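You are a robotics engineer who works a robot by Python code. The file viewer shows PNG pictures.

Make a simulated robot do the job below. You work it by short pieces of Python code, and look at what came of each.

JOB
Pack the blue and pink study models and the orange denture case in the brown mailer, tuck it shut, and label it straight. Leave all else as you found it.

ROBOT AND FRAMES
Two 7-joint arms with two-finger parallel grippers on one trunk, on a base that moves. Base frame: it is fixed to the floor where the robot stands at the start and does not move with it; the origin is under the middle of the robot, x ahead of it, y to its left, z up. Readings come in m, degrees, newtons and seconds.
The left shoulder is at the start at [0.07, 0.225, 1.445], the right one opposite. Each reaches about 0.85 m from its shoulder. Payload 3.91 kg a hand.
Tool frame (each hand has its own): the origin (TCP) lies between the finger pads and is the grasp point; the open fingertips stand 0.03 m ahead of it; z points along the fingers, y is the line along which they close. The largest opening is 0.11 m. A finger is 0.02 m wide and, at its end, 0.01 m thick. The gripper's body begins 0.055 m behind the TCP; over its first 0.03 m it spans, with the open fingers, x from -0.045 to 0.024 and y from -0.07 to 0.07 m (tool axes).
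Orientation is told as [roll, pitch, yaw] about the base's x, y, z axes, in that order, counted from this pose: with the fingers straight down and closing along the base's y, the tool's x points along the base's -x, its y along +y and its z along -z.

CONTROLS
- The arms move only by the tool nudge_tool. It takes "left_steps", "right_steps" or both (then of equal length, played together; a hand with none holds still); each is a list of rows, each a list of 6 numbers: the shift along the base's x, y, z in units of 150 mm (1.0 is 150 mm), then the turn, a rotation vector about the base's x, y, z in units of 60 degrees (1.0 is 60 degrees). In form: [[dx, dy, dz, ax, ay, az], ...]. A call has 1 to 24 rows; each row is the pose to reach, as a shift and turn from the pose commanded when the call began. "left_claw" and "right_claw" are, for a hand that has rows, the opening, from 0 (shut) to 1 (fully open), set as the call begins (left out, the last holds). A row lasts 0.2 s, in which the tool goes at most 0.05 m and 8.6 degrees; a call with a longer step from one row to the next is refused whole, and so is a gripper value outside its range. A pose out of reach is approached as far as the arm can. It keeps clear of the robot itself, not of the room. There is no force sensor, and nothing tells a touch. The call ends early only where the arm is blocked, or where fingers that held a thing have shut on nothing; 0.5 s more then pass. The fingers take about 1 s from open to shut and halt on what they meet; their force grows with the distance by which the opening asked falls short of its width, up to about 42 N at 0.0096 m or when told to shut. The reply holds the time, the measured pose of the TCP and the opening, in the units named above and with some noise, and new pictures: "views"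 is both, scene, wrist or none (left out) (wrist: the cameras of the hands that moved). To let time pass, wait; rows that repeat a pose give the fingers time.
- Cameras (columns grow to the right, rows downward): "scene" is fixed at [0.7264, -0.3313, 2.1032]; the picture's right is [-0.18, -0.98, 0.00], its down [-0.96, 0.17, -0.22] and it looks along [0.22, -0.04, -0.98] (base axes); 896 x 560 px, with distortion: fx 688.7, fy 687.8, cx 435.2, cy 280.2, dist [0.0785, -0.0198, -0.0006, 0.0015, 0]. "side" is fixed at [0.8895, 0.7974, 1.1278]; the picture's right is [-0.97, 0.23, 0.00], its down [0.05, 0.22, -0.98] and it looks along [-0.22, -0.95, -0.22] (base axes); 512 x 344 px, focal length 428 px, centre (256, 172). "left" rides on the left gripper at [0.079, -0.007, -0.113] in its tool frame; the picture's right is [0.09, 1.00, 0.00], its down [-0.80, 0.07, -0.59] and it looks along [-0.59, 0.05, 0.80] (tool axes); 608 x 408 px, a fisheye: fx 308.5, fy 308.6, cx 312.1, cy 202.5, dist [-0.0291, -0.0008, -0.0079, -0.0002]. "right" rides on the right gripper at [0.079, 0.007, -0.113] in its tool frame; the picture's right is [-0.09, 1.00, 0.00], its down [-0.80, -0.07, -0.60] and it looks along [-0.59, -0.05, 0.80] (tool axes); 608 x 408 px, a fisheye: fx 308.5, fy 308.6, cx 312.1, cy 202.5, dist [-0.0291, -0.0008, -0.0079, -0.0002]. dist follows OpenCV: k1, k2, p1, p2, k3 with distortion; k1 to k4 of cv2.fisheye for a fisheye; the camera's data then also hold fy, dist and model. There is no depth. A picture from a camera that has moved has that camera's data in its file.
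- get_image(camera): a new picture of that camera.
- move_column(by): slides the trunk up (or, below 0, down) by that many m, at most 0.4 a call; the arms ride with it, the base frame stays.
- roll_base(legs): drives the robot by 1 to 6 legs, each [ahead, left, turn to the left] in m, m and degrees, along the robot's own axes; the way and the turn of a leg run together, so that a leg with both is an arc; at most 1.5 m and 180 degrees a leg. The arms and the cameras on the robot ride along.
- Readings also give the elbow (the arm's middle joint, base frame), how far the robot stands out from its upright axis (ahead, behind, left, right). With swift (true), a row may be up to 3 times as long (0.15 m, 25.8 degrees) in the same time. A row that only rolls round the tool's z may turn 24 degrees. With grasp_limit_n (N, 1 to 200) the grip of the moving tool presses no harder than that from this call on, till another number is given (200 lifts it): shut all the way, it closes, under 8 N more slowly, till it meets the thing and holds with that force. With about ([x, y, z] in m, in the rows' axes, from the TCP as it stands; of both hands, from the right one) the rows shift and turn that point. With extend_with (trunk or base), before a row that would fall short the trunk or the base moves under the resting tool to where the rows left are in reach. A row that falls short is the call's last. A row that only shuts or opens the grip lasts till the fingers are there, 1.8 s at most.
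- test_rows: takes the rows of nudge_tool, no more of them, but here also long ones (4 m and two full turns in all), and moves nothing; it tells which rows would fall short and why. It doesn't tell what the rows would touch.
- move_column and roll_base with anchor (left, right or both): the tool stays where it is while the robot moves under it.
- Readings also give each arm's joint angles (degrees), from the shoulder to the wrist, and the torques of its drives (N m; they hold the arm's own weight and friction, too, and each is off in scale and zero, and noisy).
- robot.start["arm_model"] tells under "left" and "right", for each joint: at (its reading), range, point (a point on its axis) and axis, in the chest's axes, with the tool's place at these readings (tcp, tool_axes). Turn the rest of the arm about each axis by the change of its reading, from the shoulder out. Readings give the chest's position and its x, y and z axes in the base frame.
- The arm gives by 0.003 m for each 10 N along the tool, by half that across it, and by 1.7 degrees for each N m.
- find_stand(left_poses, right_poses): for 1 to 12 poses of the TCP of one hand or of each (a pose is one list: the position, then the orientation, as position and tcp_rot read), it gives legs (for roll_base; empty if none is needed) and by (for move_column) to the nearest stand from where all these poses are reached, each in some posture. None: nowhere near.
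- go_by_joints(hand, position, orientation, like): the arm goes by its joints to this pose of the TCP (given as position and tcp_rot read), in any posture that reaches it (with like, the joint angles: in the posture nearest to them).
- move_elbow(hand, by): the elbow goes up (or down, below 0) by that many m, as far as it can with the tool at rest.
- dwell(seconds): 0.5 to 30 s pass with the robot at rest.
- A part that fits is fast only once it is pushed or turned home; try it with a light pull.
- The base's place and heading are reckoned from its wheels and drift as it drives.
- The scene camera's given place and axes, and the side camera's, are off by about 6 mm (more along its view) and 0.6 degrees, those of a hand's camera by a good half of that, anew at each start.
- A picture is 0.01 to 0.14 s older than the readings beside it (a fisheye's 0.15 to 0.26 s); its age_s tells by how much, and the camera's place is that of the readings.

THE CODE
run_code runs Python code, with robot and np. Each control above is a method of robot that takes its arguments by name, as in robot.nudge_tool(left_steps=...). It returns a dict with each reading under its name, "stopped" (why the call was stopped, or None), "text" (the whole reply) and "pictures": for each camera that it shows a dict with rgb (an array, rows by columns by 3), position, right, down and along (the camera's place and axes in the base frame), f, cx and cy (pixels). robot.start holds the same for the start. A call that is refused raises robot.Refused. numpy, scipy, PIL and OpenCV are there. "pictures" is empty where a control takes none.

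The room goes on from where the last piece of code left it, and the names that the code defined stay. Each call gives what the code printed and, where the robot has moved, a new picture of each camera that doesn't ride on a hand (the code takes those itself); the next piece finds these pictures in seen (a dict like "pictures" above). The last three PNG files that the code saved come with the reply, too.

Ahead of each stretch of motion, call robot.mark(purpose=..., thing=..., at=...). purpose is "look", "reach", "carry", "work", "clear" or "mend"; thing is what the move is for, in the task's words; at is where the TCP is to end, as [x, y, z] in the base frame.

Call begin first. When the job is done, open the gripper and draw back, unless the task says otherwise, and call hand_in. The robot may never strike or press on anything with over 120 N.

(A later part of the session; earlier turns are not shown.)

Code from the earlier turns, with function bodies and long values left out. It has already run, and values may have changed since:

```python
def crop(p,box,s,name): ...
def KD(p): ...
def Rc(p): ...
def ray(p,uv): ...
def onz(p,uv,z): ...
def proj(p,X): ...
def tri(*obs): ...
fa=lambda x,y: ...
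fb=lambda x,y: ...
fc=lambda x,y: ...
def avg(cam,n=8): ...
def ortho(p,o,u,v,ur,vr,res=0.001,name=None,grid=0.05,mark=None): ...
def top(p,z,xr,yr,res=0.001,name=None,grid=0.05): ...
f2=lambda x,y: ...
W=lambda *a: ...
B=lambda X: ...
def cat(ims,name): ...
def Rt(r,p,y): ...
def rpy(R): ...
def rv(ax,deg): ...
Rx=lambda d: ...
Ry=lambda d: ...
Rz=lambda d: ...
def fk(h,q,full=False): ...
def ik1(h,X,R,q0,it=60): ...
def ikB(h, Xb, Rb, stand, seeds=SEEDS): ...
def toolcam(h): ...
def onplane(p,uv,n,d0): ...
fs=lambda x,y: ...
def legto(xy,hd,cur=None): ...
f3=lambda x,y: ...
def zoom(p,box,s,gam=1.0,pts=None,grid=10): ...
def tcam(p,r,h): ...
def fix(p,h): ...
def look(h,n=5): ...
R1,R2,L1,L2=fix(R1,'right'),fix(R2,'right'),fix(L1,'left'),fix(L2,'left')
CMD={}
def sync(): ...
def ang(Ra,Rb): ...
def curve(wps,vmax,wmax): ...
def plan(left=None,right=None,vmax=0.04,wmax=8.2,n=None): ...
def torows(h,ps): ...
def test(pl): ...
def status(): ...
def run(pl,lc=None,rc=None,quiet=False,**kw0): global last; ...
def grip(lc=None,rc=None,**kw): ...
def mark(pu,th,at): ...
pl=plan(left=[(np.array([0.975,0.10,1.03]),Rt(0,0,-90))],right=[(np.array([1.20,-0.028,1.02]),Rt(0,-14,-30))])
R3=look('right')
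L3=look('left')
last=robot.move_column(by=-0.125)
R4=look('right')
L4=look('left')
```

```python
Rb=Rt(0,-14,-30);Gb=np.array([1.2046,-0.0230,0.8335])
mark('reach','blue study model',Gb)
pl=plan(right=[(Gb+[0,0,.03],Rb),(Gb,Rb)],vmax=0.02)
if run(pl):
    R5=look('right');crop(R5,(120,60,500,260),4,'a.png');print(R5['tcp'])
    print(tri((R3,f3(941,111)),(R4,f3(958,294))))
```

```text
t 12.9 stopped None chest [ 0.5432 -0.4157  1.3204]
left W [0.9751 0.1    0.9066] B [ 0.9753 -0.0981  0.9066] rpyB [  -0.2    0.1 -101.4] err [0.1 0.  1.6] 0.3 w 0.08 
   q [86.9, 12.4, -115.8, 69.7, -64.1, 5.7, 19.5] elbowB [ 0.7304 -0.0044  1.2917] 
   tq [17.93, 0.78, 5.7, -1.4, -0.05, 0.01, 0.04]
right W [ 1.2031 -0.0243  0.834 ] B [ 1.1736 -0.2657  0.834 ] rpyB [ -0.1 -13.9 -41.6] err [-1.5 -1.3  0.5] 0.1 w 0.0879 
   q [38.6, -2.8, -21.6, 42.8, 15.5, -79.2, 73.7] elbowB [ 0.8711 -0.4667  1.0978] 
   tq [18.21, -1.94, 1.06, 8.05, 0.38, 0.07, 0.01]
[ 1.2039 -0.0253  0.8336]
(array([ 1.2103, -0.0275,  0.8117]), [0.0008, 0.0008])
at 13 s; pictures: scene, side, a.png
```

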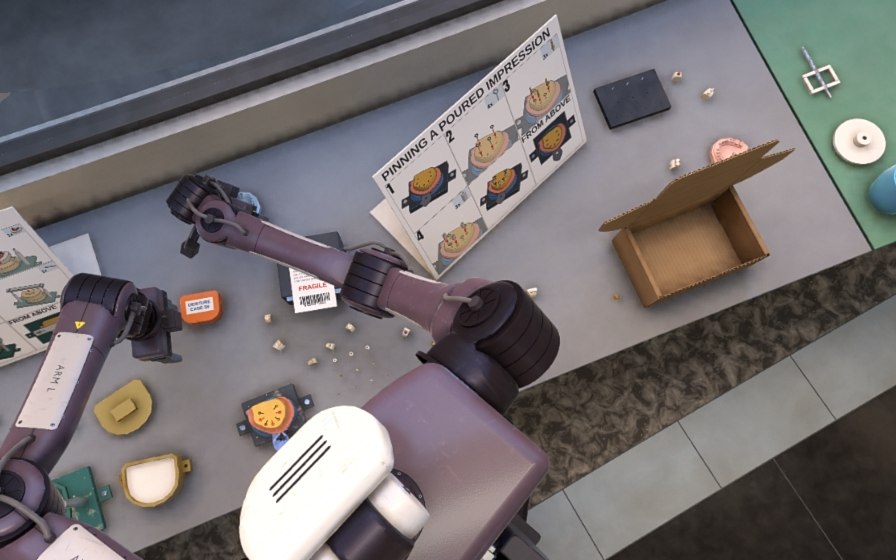

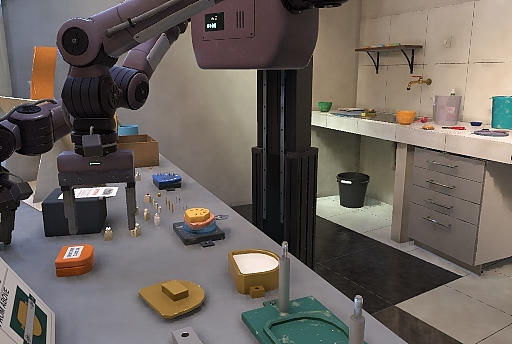

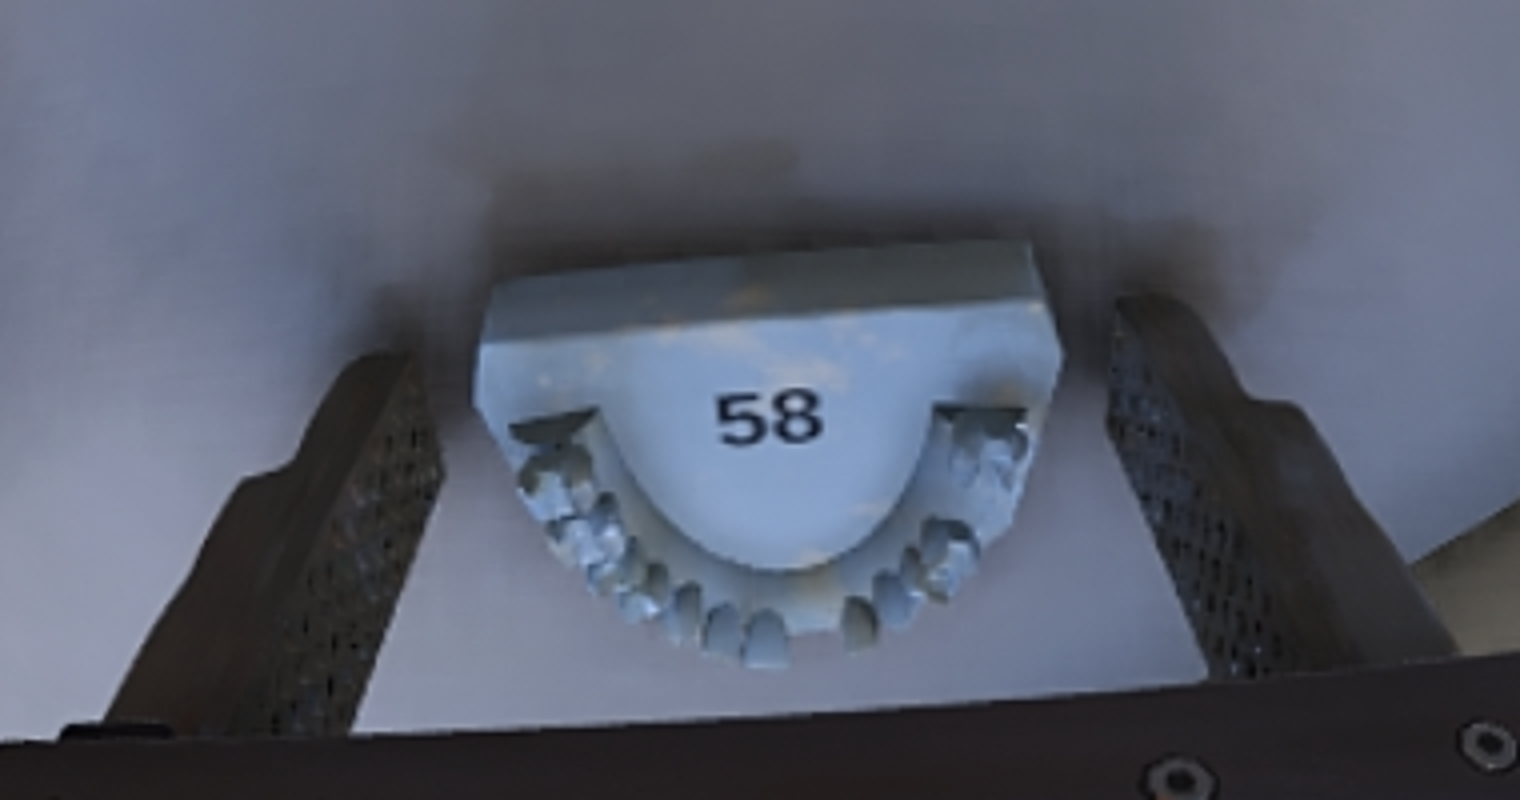

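```python
grip(rc=0,grasp_limit_n=18)
R6=look('right');crop(R6,(120,60,500,260),3,'a.png')
for st in [(0.26,-1.03,1.32,0),(0.30,-1.03,1.32,0),(0.35,-1.03,1.32,0),(0.40,-1.03,1.32,0)]:
    print(st)
    for n,h,X,R in [('blue','right',(0.815,-1.065,0.837),Rt(0,-14,0)),('blue hi','right',(0.79,-1.065,0.96),Rt(0,-14,0)),('case','left',(0.805,-0.985,0.842),Rt(0,0,0)),('case hi','left',(0.79,-0.985,0.96),Rt(0,0,0)),('pink','right',(0.935,-1.21,0.834),Rt(0,0,25)),('pink hi','right',(0.935,-1.27,0.96),Rt(0,0,25)),('pink in','right',(0.765,-1.065,0.837),Rt(0,0,0))]:
        print('  ',n,ikB(h,X,R,st))
```

```text
t 14.7 stopped None chest [ 0.543  -0.4158  1.3204]
left W [0.975  0.1    0.9065] B [ 0.9752 -0.0981  0.9065] rpyB [  -0.2    0.1 -101.4] err [0.  0.  1.5] 0.3 w 0.08 
   q [86.8, 12.4, -115.8, 69.6, -64.1, 5.7, 19.5] elbowB [ 0.7296 -0.0054  1.2949] 
   tq [17.8, 1.05, 5.93, -1.02, -0.03, 0.0, 0.07]
right W [ 1.2042 -0.0246  0.8327] B [ 1.1747 -0.2662  0.8327] rpyB [  0.  -14.  -41.8] err [-0.4 -1.6 -0.8] 0.2 w 0.071 
   q [38.6, -2.8, -21.5, 42.7, 15.5, -79.1, 73.6] elbowB [ 0.8711 -0.4667  1.0978] 
   tq [18.71, -2.63, 1.57, 7.45, 0.25, 0.14, -0.02]
(0.26, -1.03, 1.32, 0)
   blue (array([ 29.,   4., -35.,  66., -42., -72.,  74.]), np.float64(0.0), 27)
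   blue hi (array([ 19.,  -1., -32.,  93.,  13., -98.,  19.]), np.float64(0.0), 17)
   case (array([ 31.,  -5., -16.,  55., -52., -85.,  69.]), np.float64(0.0), 18)
   case hi (array([  86.,   13., -103.,   71.,  -76.,    0.,  149.]), np.float64(0.0), 8)
   pink (array([ 53.,  -4.,  -3.,  20.,   0., -72., -21.]), np.float64(0.0101), 18)
   pink hi (array([ 56.,   5.,   4.,  34., -43., -90.,  12.]), np.float64(0.0), 25)
   pink in (array([ 22.,  -6., -16.,  67., -48., -89.,  66.]), np.float64(0.0), 17)
(0.3, -1.03, 1.32, 0)
   blue (array([ 22.,   7., -35.,  76., -42., -75.,  75.]), np.float64(0.0), 30)
   blue hi (array([  14.,    3.,  -35.,  101.,   13., -100.,   22.]), np.float64(0.0), 15)
   case (array([ 20.,  -6., -14.,  69., -47., -91.,  62.]), np.float64(0.0), 17)
   case hi (array([  86.,   17., -103.,   83.,  -76.,   -2.,  156.]), np.float64(0.0), 8)
   pink (array([ 45.,   2.,  -8.,  33., -29., -76.,   7.]), np.float64(0.0), 25)
   pink hi (array([  39.,    1.,    5.,   62.,  -13., -101.,  -16.]), np.float64(0.0), 14)
   pink in (array([ 10.,  -5., -28.,  82.,   9., -93.,  19.]), np.float64(0.0), 18)
(0.35, -1.03, 1.32, 0)
   blue (array([ 13.,   9., -35.,  87., -40., -79.,  75.]), np.float64(0.0), 32)
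   blue hi (array([   8.,    8.,  -39.,  110.,   12., -102.,   28.]), np.float64(0.0), 13)
   case (array([  7.,  -3., -27.,  86.,  10., -94.,  17.]), np.float64(0.0), 20)
   case hi (array([  86.,   20., -103.,   95.,  -76.,   -5.,  165.]), np.float64(0.0), 7)
   pink (array([ 30.,   1.,  -3.,  56., -35., -85.,  11.]), np.float64(0.0), 24)
   pink hi (array([  88.,   31., -108.,   65.,  -73.,    7.,  100.]), np.float64(0.0), 11)
   pink in (array([  2.,  -0., -32.,  92.,  12., -94.,  21.]), np.float64(0.0), 21)
(0.4, -1.03, 1.32, 0)
   blue (array([  7.,  13., -38.,  97., -38., -81.,  77.]), np.float64(0.0), 34)
   blue hi (array([   4.,   13.,  -44.,  118.,   10., -103.,   35.]), np.float64(0.0), 12)
   case (array([ -0.,   1., -32.,  96.,  12., -95.,  20.]), np.float64(0.0), 20)
   case hi (array([   1.,   -0.,  -30.,  113.,    1., -114.,   29.]), np.float64(0.0), 1)
   pink (array([ 18.,  -0.,  -1.,  72., -32., -90.,   8.]), np.float64(0.0), 23)
   pink hi (array([  89.,   40., -108.,   82.,  -72.,    2.,  107.]), np.float64(0.0), 12)
   pink in (array([ -4.,   4., -36., 100.,  12., -94.,  25.]), np.float64(0.0), 21)
at 15 s; pictures: scene, side, a.png
```

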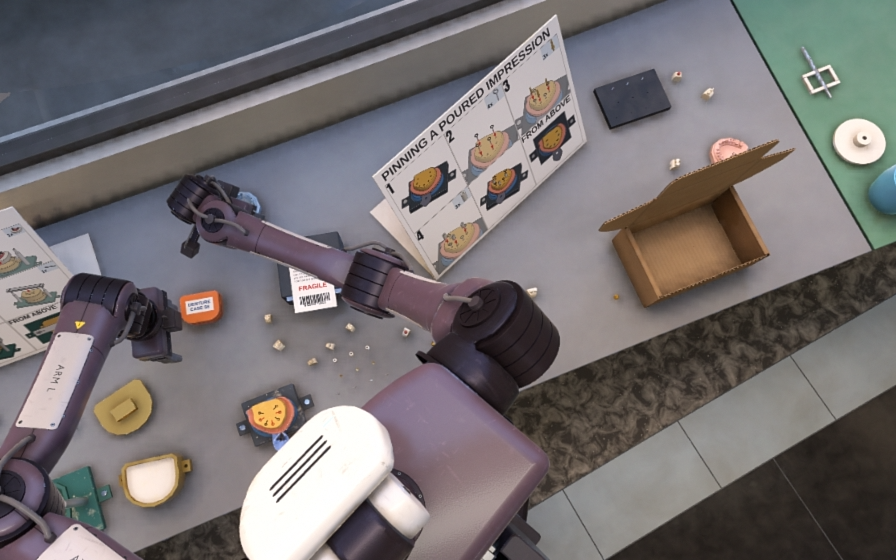

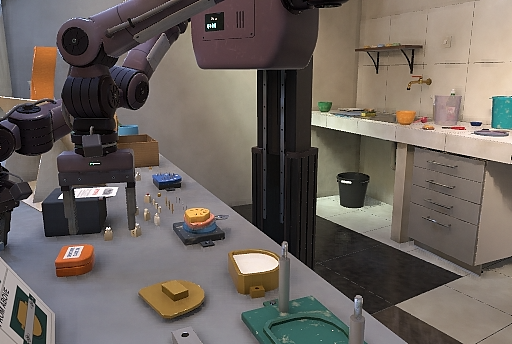

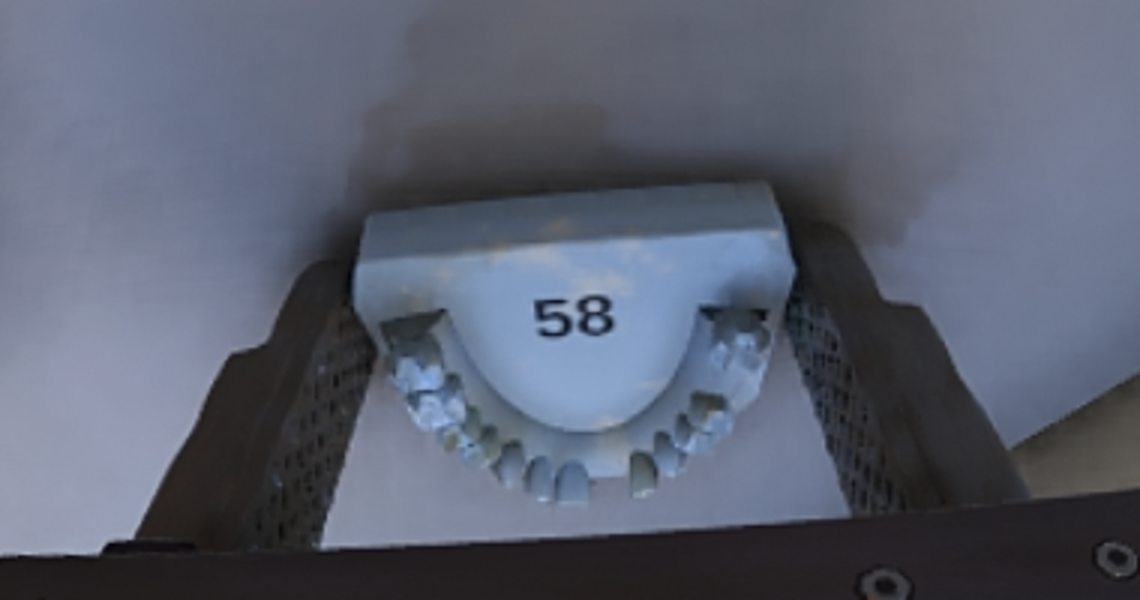

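```python
def Lc(x,y,z):
    c=last['robot x, y, heading'];return np.array([c[0],c[1],0])+Rz(c[2])@np.array([x,y,z])
def simdrive(legs,loc,cur=None):
    c=np.array(cur or last['robot x, y, heading'],float);out=[]
    for a,l,t in legs:
        for i in range(50):
            d=Rz(c[2]+t/100)@np.array([a,l,0])/50;c=c+[d[0],d[1],t/50]
            out.append(B(np.array([c[0],c[1],0])+Rz(c[2])@np.array(loc)))
    return np.array(out)
lg=[legto(W(0.31,-1.03,0),11.6)];print(lg)
for loc in [(0.44,-0.13,.97),(0.37,-0.10,.97),(0.40,0.17,.97)]:
    o=simdrive(lg,loc);print(loc,np.linalg.norm(o[:,:2]-[0.985,-0.556],axis=1).min(),o[::7,:2].round(2).tolist())
hd=last['robot x, y, heading'][2]
Gc=np.array([1.0262,0.0635,0.8375]);Rcs=Rt(0,0,-89.5)
pl=plan(right=[(Gb+[-.005,0,.07],Rb),(Gb+[-.06,-.03,.135],Rt(0,-14,-10)),(Lc(0.37,-0.10,0.97),Rt(0,-14,hd))],
        left=[(Gc+[-.004,.003,.045],Rcs),(Gc+[0,0,.025],Rcs),(Gc,Rcs)])
test(pl)
for a,b in zip(pl['left'],pl['right']): print(a[0].round(3),b[0].round(3),(b[0]+b[1]@[.079,0,-.113]).round(3))
```

```text
[[-0.37107781222896785, -0.5433938082329212, -28.5]]
(0.44, -0.13, 0.97) 0.023244483029156455 [[0.98, -0.34], [0.97, -0.46], [0.96, -0.58], [0.93, -0.7], [0.9, -0.82], [0.86, -0.94], [0.81, -1.05], [0.75, -1.16]]
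(0.37, -0.1, 0.97) 0.09893785989849871 [[0.91, -0.35], [0.9, -0.46], [0.88, -0.58], [0.86, -0.7], [0.82, -0.81], [0.78, -0.92], [0.74, -1.03], [0.68, -1.13]]
(0.4, 0.17, 0.97) 0.18858888344854335 [[0.81, -0.09], [0.82, -0.2], [0.82, -0.32], [0.81, -0.43], [0.8, -0.54], [0.78, -0.65], [0.75, -0.75], [0.71, -0.86]]
12 rows: every row is in reach
[0.979 0.097 0.905] [ 1.204 -0.023  0.852] [1.114 0.029 0.943]
[0.987 0.091 0.904] [ 1.201 -0.023  0.89 ] [1.111 0.029 0.981]
[0.995 0.086 0.902] [ 1.192 -0.026  0.924] [1.098 0.018 1.015]
[1.003 0.08  0.899] [ 1.171 -0.038  0.953] [ 1.073 -0.006  1.044]
[1.011 0.075 0.895] [ 1.145 -0.053  0.968] [ 1.043 -0.034  1.059]
[1.017 0.07  0.89 ] [ 1.12  -0.065  0.969] [ 1.017 -0.061  1.059]
[1.022 0.066 0.882] [ 1.094 -0.078  0.969] [ 0.99  -0.088  1.06 ]
[1.025 0.064 0.872] [ 1.066 -0.091  0.97 ] [ 0.965 -0.115  1.06 ]
[1.026 0.064 0.863] [ 1.036 -0.105  0.97 ] [ 0.939 -0.142  1.06 ]
[1.026 0.064 0.853] [ 1.005 -0.119  0.97 ] [ 0.913 -0.168  1.06 ]
[1.026 0.064 0.843] [ 0.972 -0.133  0.97 ] [ 0.888 -0.195  1.061]
[1.026 0.064 0.838] [ 0.954 -0.141  0.97 ] [ 0.875 -0.208  1.061]
at 15 s; pictures: scene, side
```

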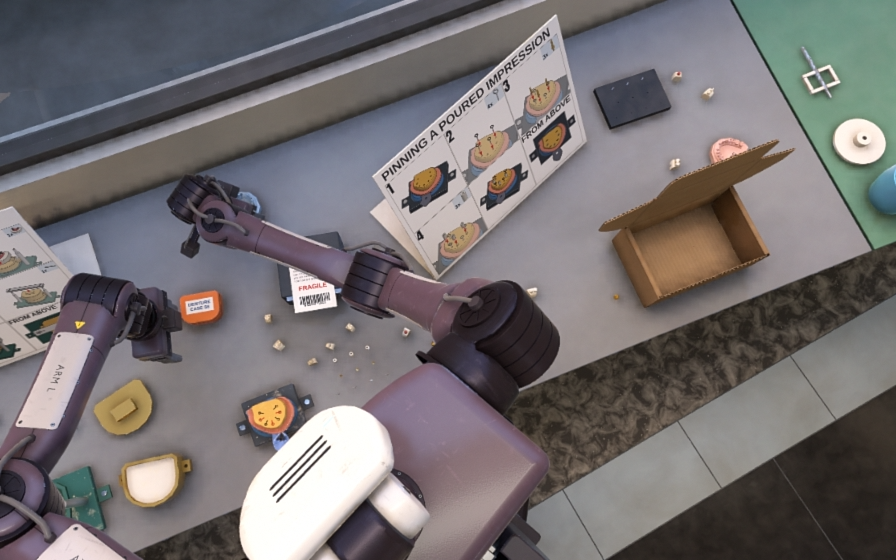

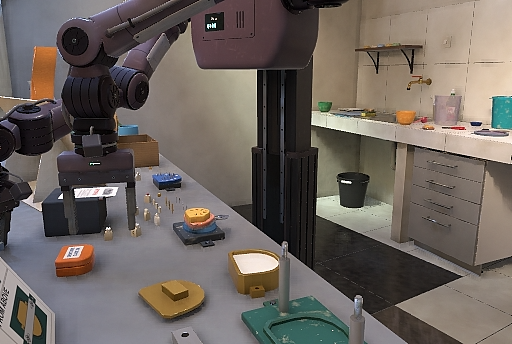

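```python
pr=plan(right=[(Gb+[-.005,0,.07],Rb),(Gb+[-.06,-.035,.135],Rt(0,-14,-10)),(Lc(0.37,-0.10,0.97),Rt(0,-14,hd))],n=14)['right']
plf=plan(left=[(Gc+[-.004,.003,.045],Rcs),(Gc+[0,0,.025],Rcs),(Gc,Rcs)],n=11)['left']
mark('reach','orange denture case (right hand carries the blue study model)',Gc)
run({'right':pr,'left':[CMD['left']]*3+plf})
L5=look('left');R7=look('right');cat([zoom(L5,(120,40,500,260),2.3,grid=0),zoom(R7,(120,40,500,260),2.3,grid=0)],'a.png')
```

```text
clock: 16.6
left_position: [1.0144, 0.0711, 0.8929]
left_tcp_rot: [-0.3, 0.1, -89.8]
left_gripper_width: 0.08
left_joint angles: [83.8, 2.2, -116.1, 57.0, -64.5, 8.4, 18.4]
left_joint torques: [17.68, 0.59, 4.75, -2.0, 0.05, -0.03, 0.0]
left_elbow: [0.7523, 0.1039, 1.2805]
right_position: [1.0985, -0.0839, 0.9701]
right_tcp_rot: [0.1, -14.3, 4.1]
right_gripper_width: 0.0553
right_joint angles: [15.1, 9.4, -25.0, 102.5, 9.1, -105.2, 50.8]
right_joint torques: [13.05, -1.76, 2.76, 7.15, 0.13, 0.14, -0.03]
right_elbow: [0.9085, -0.3997, 1.0377]
left joints allow a turn about the tool's z of: [210.0, -180.0]
right joints allow a turn about the tool's z of: [160.0, -30.0]
trunk travel left (down, up): [-0.815, 0.125]
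robot x, y, heading: [0.6068, -0.3025, 40.1]
stands out: [0.616, 0.265, 0.298, 0.332]
chest position: [0.6146, -0.2995, 1.3199]
chest axes: [[0.7658, 0.6431, -0.0037], [-0.6431, 0.7658, 0.0009], [0.0034, 0.0017, 1.0]]
stopped in row 9 (right hand): the held thing left the tool; the commanded pose is now the measured one
t 16.6 stopped stopped in row 9 (right hand): the held thing left the tool; the commanded pose is now the measured one chest [ 0.5418 -0.417   1.3199]
left W [1.0144 0.0711 0.8929] B [ 1.008  -0.1343  0.8929] rpyB [  -0.3    0.1 -101.4] err [0. 0. 0.] 0.0 w 0.08 
   q [83.8, 2.2, -116.1, 57.0, -64.5, 8.4, 18.4] elbowB [ 0.7578 -0.0495  1.2805] 
   tq [17.68, 0.59, 4.75, -2.0, 0.05, -0.03, 0.0]
right W [ 1.0985 -0.0839  0.9701] B [ 1.0592 -0.3031  0.9701] rpyB [  0.1 -14.3  -7.5] err [0. 0. 0.] 0.0 w 0.0553 
   q [15.1, 9.4, -25.0, 102.5, 9.1, -105.2, 50.8] elbowB [ 0.8096 -0.5742  1.0377] 
   tq [13.05, -1.76, 2.76, 7.15, 0.13, 0.14, -0.03]
at 17 s; pictures: scene, side, a.png
```

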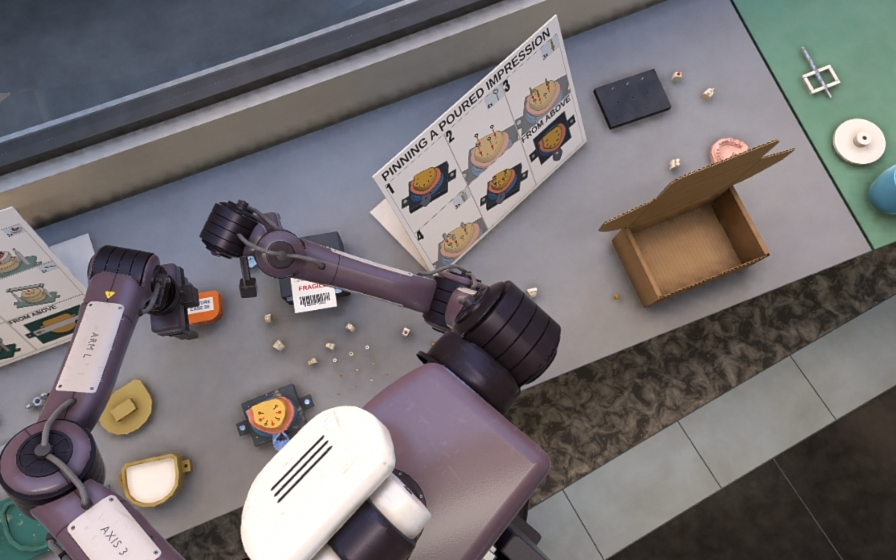

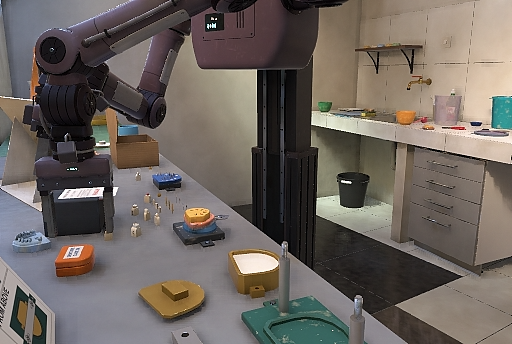

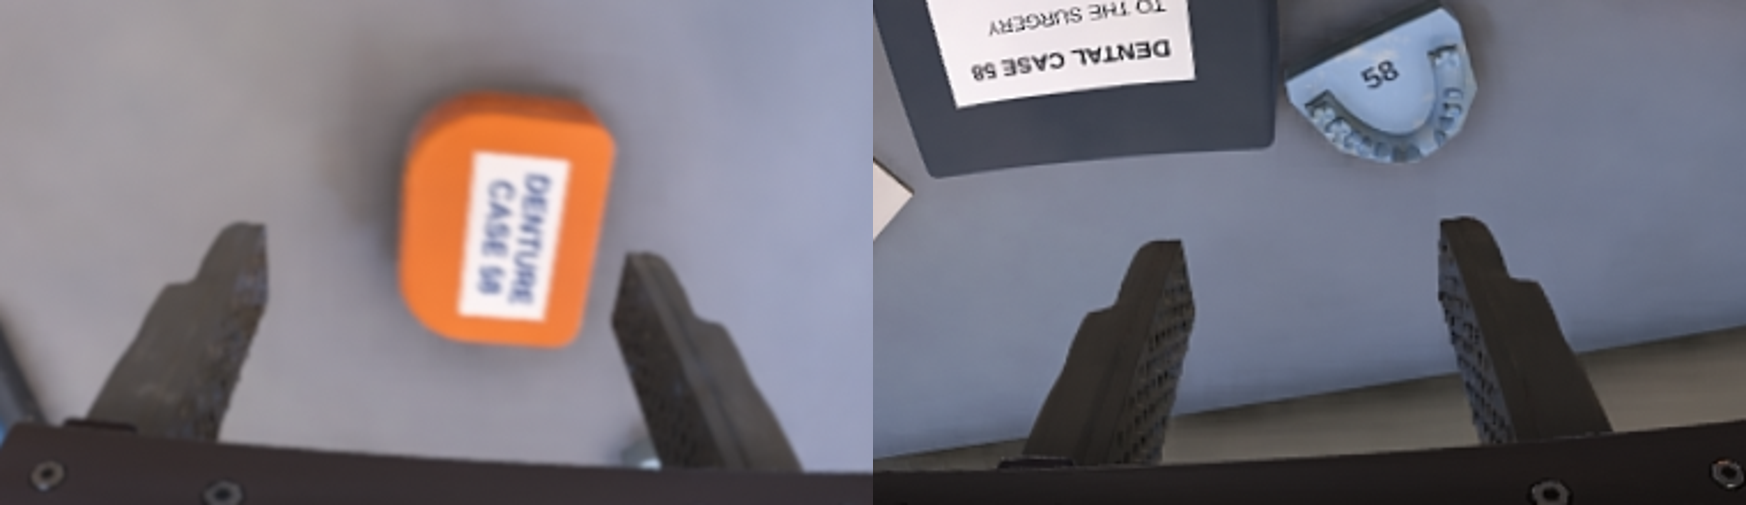

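```python
cat([top(R7,0.813,(1.03,1.19),(-0.14,0.02),0.0002,None,0.01),top(L5,0.827,(0.96,1.12),(-0.03,0.13),0.0002,None,0.01)],'a.png')
Sd2=avg('side');cat([zoom(Sd2,(0,180,130,290),7),zoom(R7,(270,20,410,130),7)],'b.png')
print(onz(R7,(120+(1195-874)/2.3-.5,40+80/2.3-.5),0.875),onz(R7,(120+(957-874)/2.3-.5,40+108/2.3-.5),0.875))
```

```text
[ 1.093  -0.1138  0.875 ] [ 1.0923 -0.1897  0.875 ]
at 19 s; pictures: a.png, b.png
```

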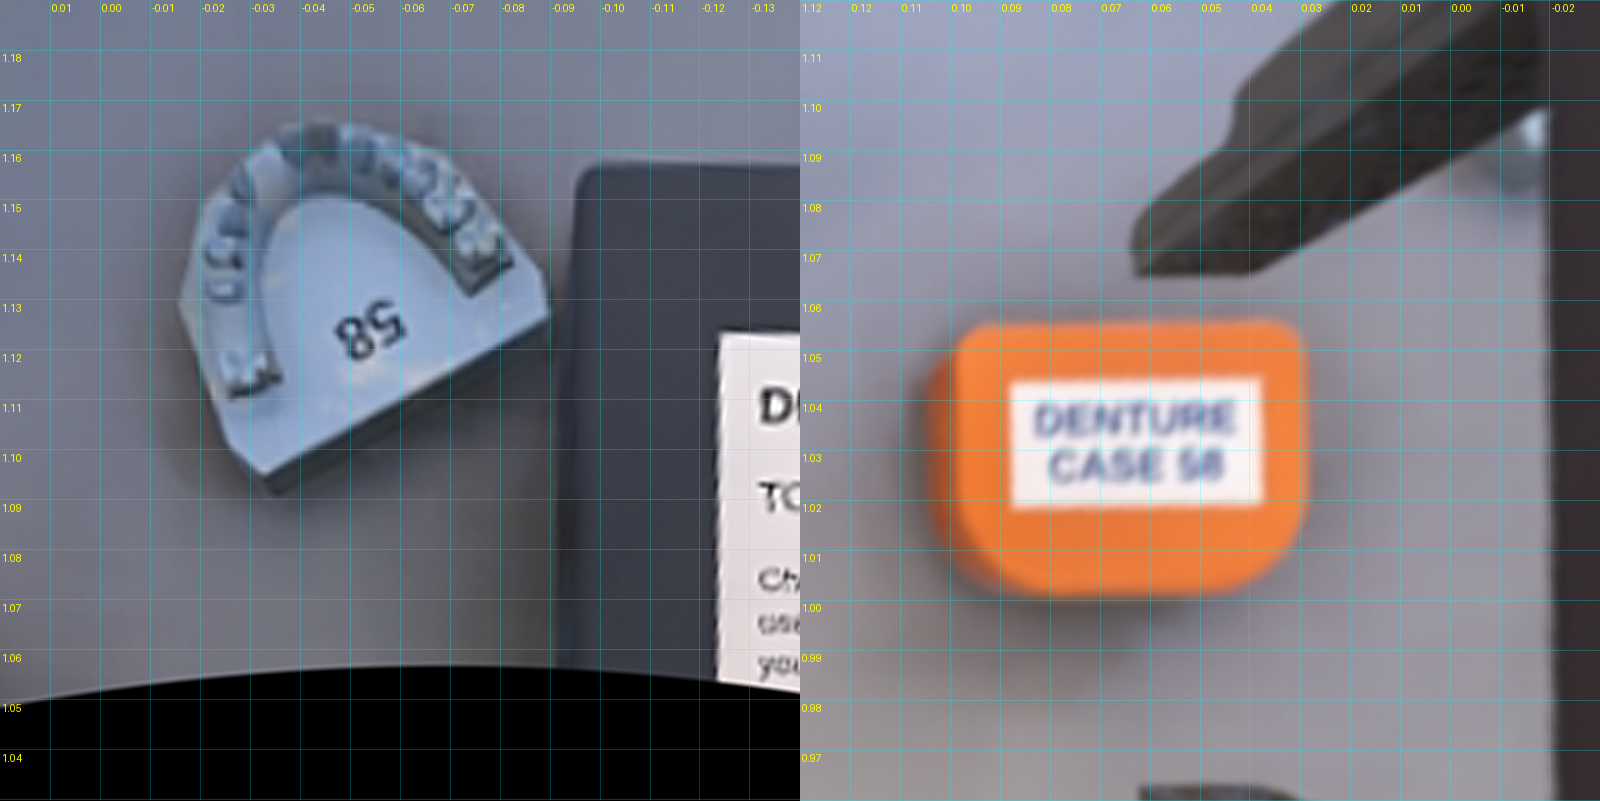

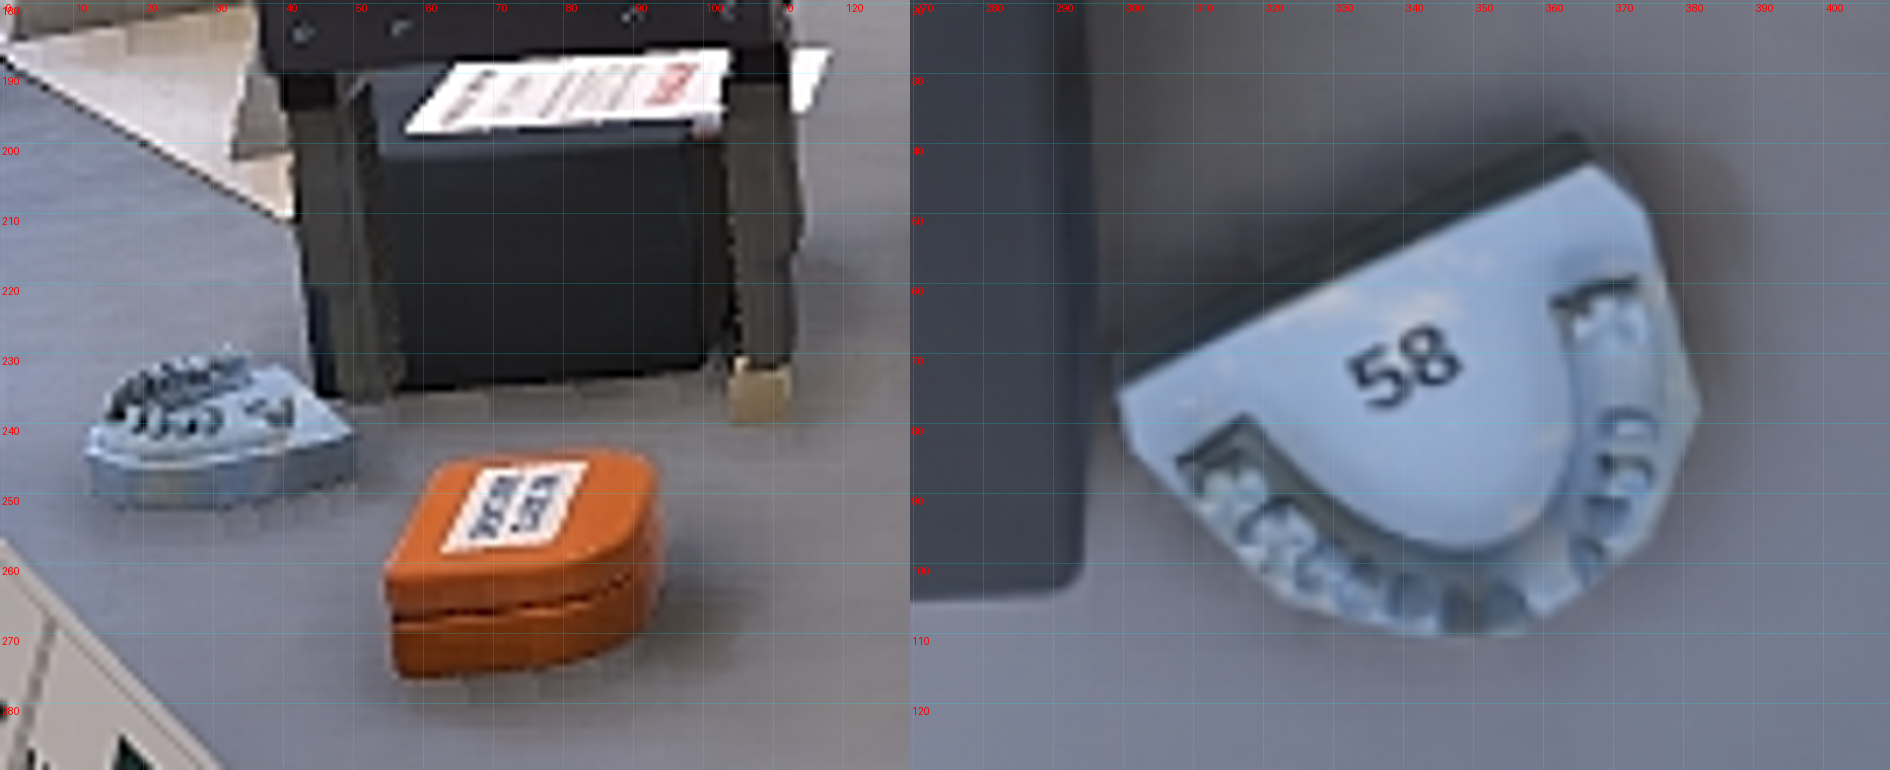

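```python
Gc=np.array([1.0272,0.0637,0.836])
mark('reach','orange denture case',Gc)
if run(plan(left=[(Gc+[0,0,.028],Rcs),(Gc,Rcs)],vmax=0.02),quiet=True):
    grip(lc=0,grasp_limit_n=25)
L6=look('left');zoom(L6,(120,40,500,260),3,grid=0).save('a.png')
Gb=np.array([1.1358,-0.0480,0.8318]);Rb=Rt(0,0,-60.7)
pl=plan(left=[(Gc+[-.002,0,.06],Rcs),(Gc+[-.06,.01,.125],Rt(0,0,-65)),(Lc(0.42,0.17,0.97),Rt(0,-10,hd))],right=[(Gb+[0,0,.12],Rt(0,-3,-45)),(Gb+[0,0,.075],Rb)])
test(pl)
```

```text
t 22.7 stopped None chest [ 0.5425 -0.417   1.32  ]
left W [1.0266 0.0636 0.8372] B [ 1.0184 -0.1441  0.8372] rpyB [  -0.2   -0.2 -100.9] err [-0.6 -0.1  1.2] 0.3 w 0.0555 
   q [75.9, -5.7, -119.8, 41.3, -60.3, 10.7, 14.3] elbowB [ 0.7667 -0.0951  1.2384] 
   tq [17.62, -0.85, 3.38, -2.17, -0.09, 0.09, 0.04]
right W [ 1.099  -0.0837  0.9699] B [ 1.0597 -0.303   0.9699] rpyB [  0.1 -13.9  -7.4] err [ 0.5  0.2 -0.2] 0.4 w 0.0001 
   q [15.0, 9.2, -24.7, 102.6, 9.1, -105.2, 50.4] elbowB [ 0.8097 -0.5723  1.0386] 
   tq [12.56, -1.23, 2.7, 7.58, 0.2, 0.14, 0.02]
19 rows: every row is in reach
at 23 s; pictures: scene, side, a.png
```

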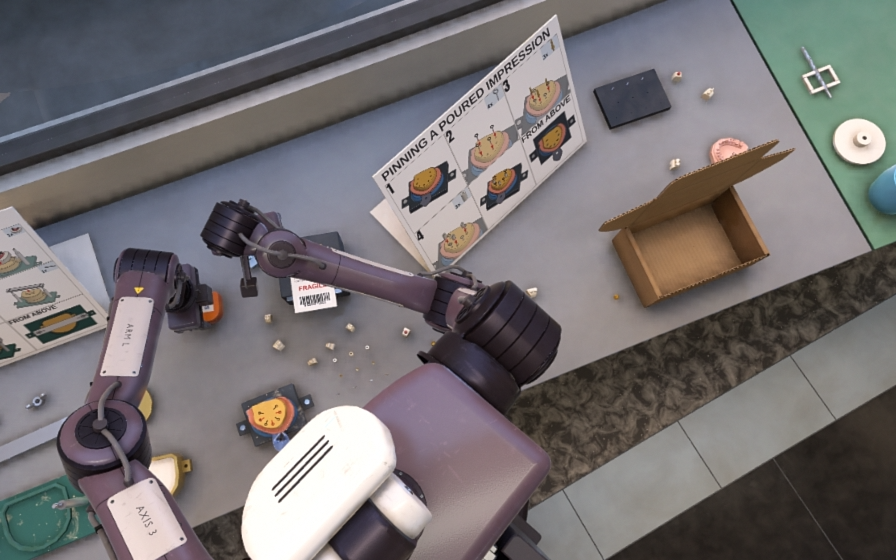

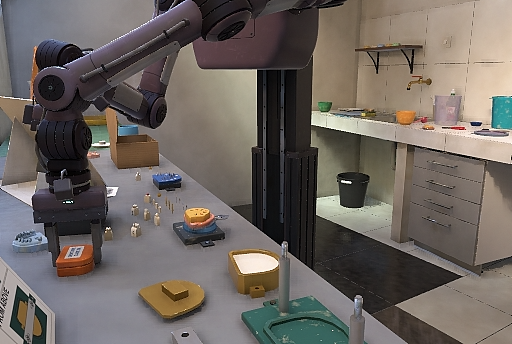

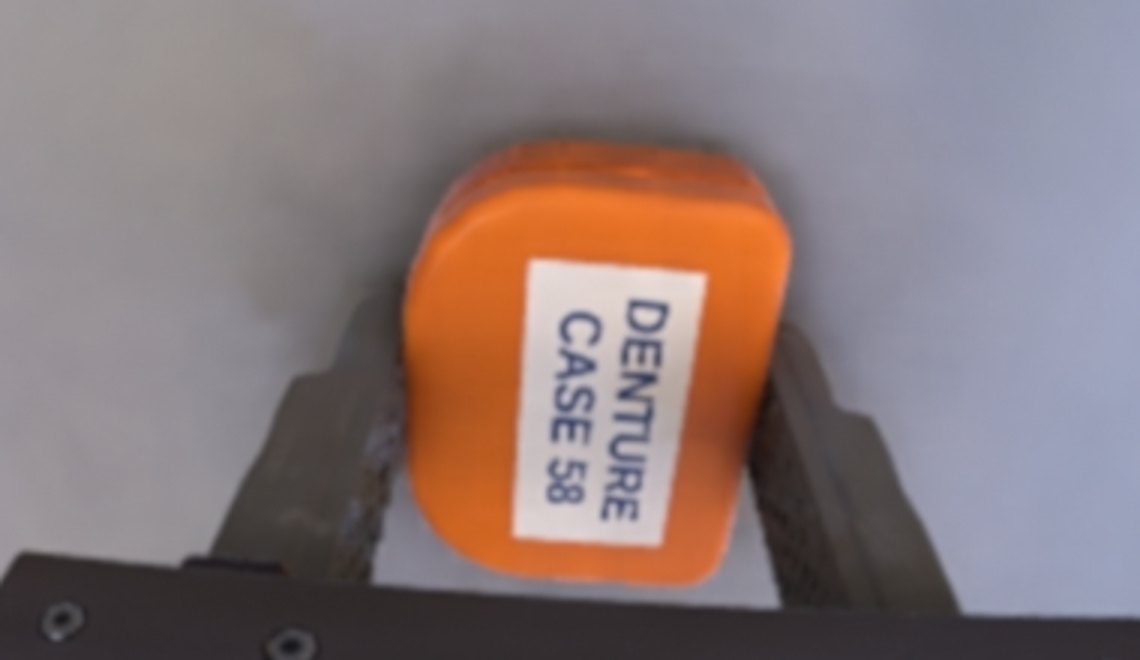

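```python
mark('mend','blue study model (left hand carries the orange denture case)',Gb)
run(pl,rc=0.074)
R8=look('right');L7=look('left')
cat([zoom(L7,(120,40,500,260),2.3,grid=0),zoom(R8,(120,40,500,260),2.3,grid=0)],'a.png')
top(R8,0.813,(1.06,1.19),(-0.13,0.0),0.0002,'b.png',0.01);print(R8['tcp'])
```

```text
t 27.4 stopped None chest [ 0.542  -0.4139  1.3192]
left W [0.8162 0.0992 0.97  ] B [ 0.8195 -0.0669  0.97  ] rpyB [ 0.  -9.8 28.6] err [-2.4  1.1  0. ] 0.2 w 0.0551 
   q [82.9, 49.3, -99.6, 118.2, -75.2, -20.4, 157.4] elbowB [0.5736 0.1016 1.2912] 
   tq [12.38, 1.28, 6.41, 0.78, 0.04, -0.06, 0.05]
right W [ 1.1346 -0.0445  0.9057] B [ 1.1025 -0.2717  0.9057] rpyB [ -0.1  -0.4 -72.2] err [-1.2  3.5 -1.1] 0.4 w 0.0742 
   q [26.5, -2.0, -18.3, 73.3, 33.8, -100.8, 84.7] elbowB [ 0.8295 -0.4958  1.0627] 
   tq [16.14, -2.0, 1.04, 7.85, 0.05, 0.04, 0.02]
[ 1.1364 -0.0461  0.9055]
at 27 s; pictures: scene, side, a.png, b.png
```

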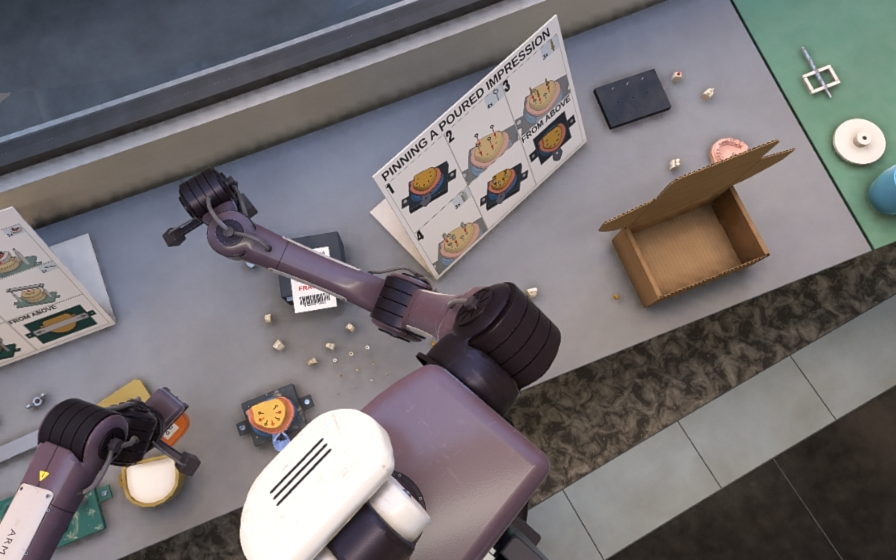

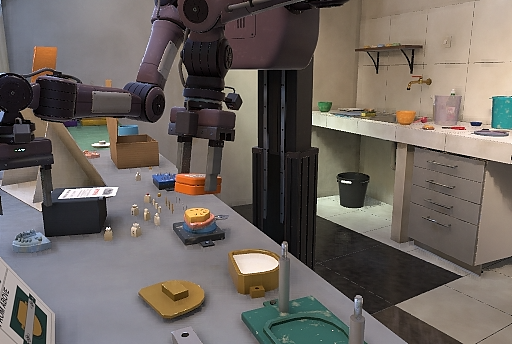

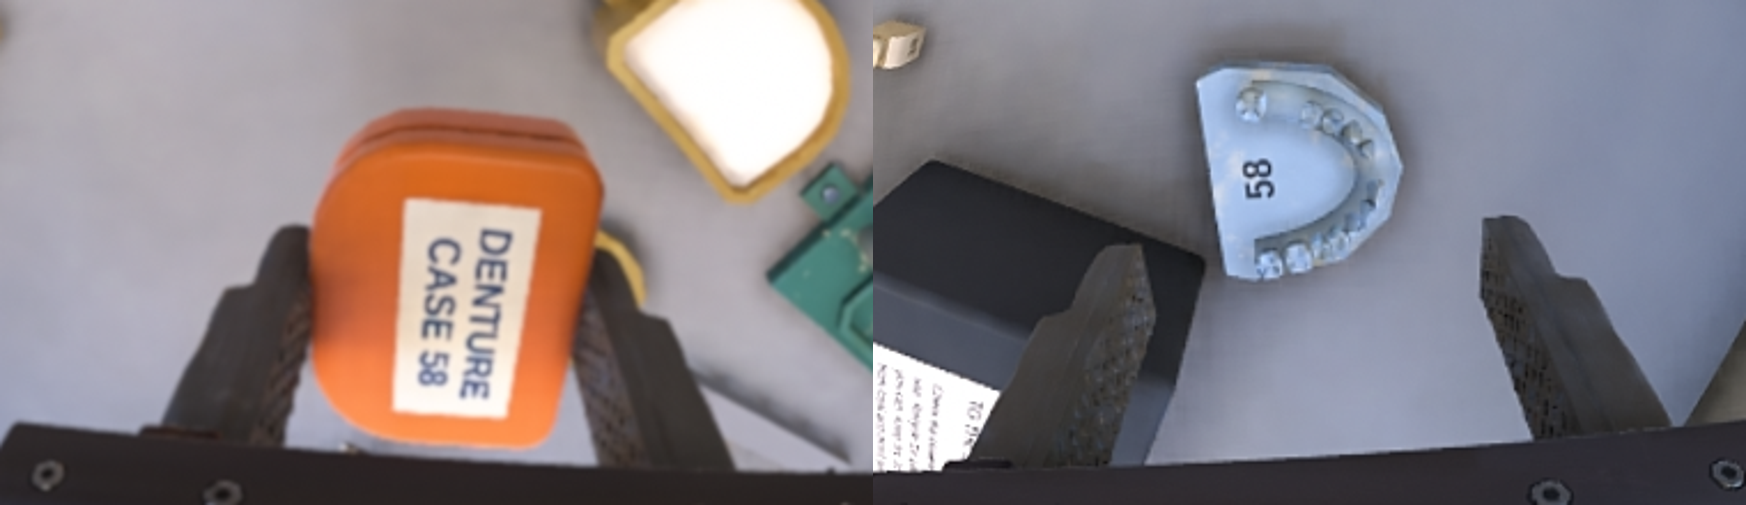

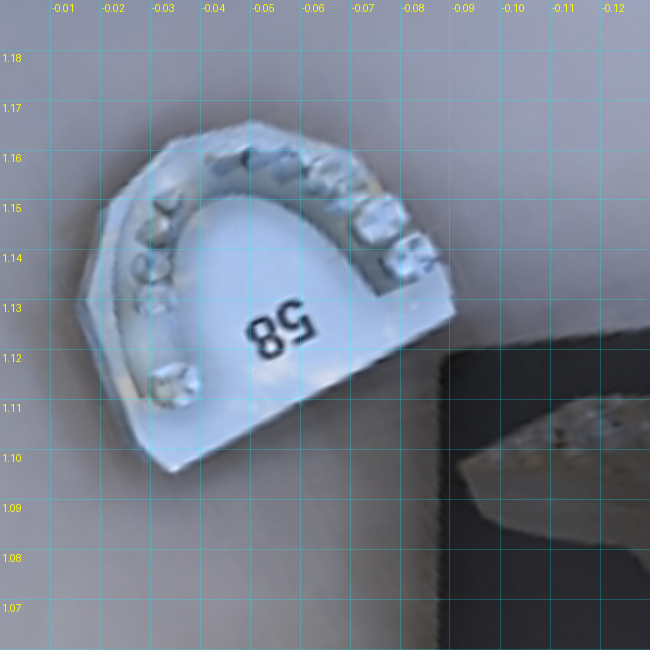

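```python
CMD['right']=((R8['tcp']+np.array(last['right_position']))/2,CMD['right'][1])
Gb=np.array([1.1366,-0.0474,0.8314])
if run(plan(right=[(Gb+[0,0,.035],Rb),(Gb,Rb)],vmax=0.02),quiet=True):
    R9=look('right');status()
    grip(rc=0,grasp_limit_n=28)
R10=look('right')
cat([zoom(R9,(160,40,460,260),3,grid=0),zoom(R10,(160,40,460,260),3,grid=0)],'a.png');zoom(avg('side'),(0,180,130,290),7).save('b.png')
```

```text
t 29.6 stopped None chest [ 0.542  -0.4139  1.3192]
left W [0.8163 0.0991 0.97  ] B [ 0.8196 -0.0671  0.97  ] rpyB [ 0.1 -9.7 28.5] err [-2.3  1.   0. ] 0.3 w 0.0551 
   q [82.9, 49.3, -99.6, 118.2, -75.1, -20.4, 157.3] elbowB [0.5718 0.1022 1.2919] 
   tq [12.62, 1.48, 6.18, 1.09, 0.09, -0.13, 0.06]
right W [ 1.1364 -0.0486  0.8325] B [ 1.1034 -0.2761  0.8325] rpyB [ -0.1  -0.3 -72.2] err [-0.2 -1.2  1.1] 0.3 w 0.0742 
   q [25.1, -6.6, -11.5, 62.0, 31.4, -87.3, 82.4] elbowB [ 0.8141 -0.4804  1.0584] 
   tq [16.34, -2.69, 0.01, 7.87, 0.02, 0.02, 0.03]
t 31.2 stopped None chest [ 0.5419 -0.4138  1.3193]
left W [0.8162 0.0993 0.9699] B [ 0.8195 -0.0668  0.9699] rpyB [ 0.1 -9.8 28.7] err [-2.4  1.2 -0.1] 0.3 w 0.0551 
   q [82.9, 49.3, -99.6, 118.1, -75.1, -20.4, 157.3] elbowB [0.5742 0.102  1.2918] 
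   tq [12.84, 1.19, 6.28, 1.18, 0.09, -0.09, 0.06]
right W [ 1.1361 -0.0482  0.8327] B [ 1.1032 -0.2757  0.8327] rpyB [ -0.1   0.1 -72.1] err [-0.5 -0.8  1.3] 0.2 w 0.0579 
   q [25.1, -6.8, -11.0, 62.0, 31.2, -87.5, 82.2] elbowB [ 0.8131 -0.4806  1.0573] 
   tq [14.36, -2.04, 0.29, 7.46, 0.14, 0.01, -0.01]
at 31 s; pictures: scene, side, a.png, b.png
```

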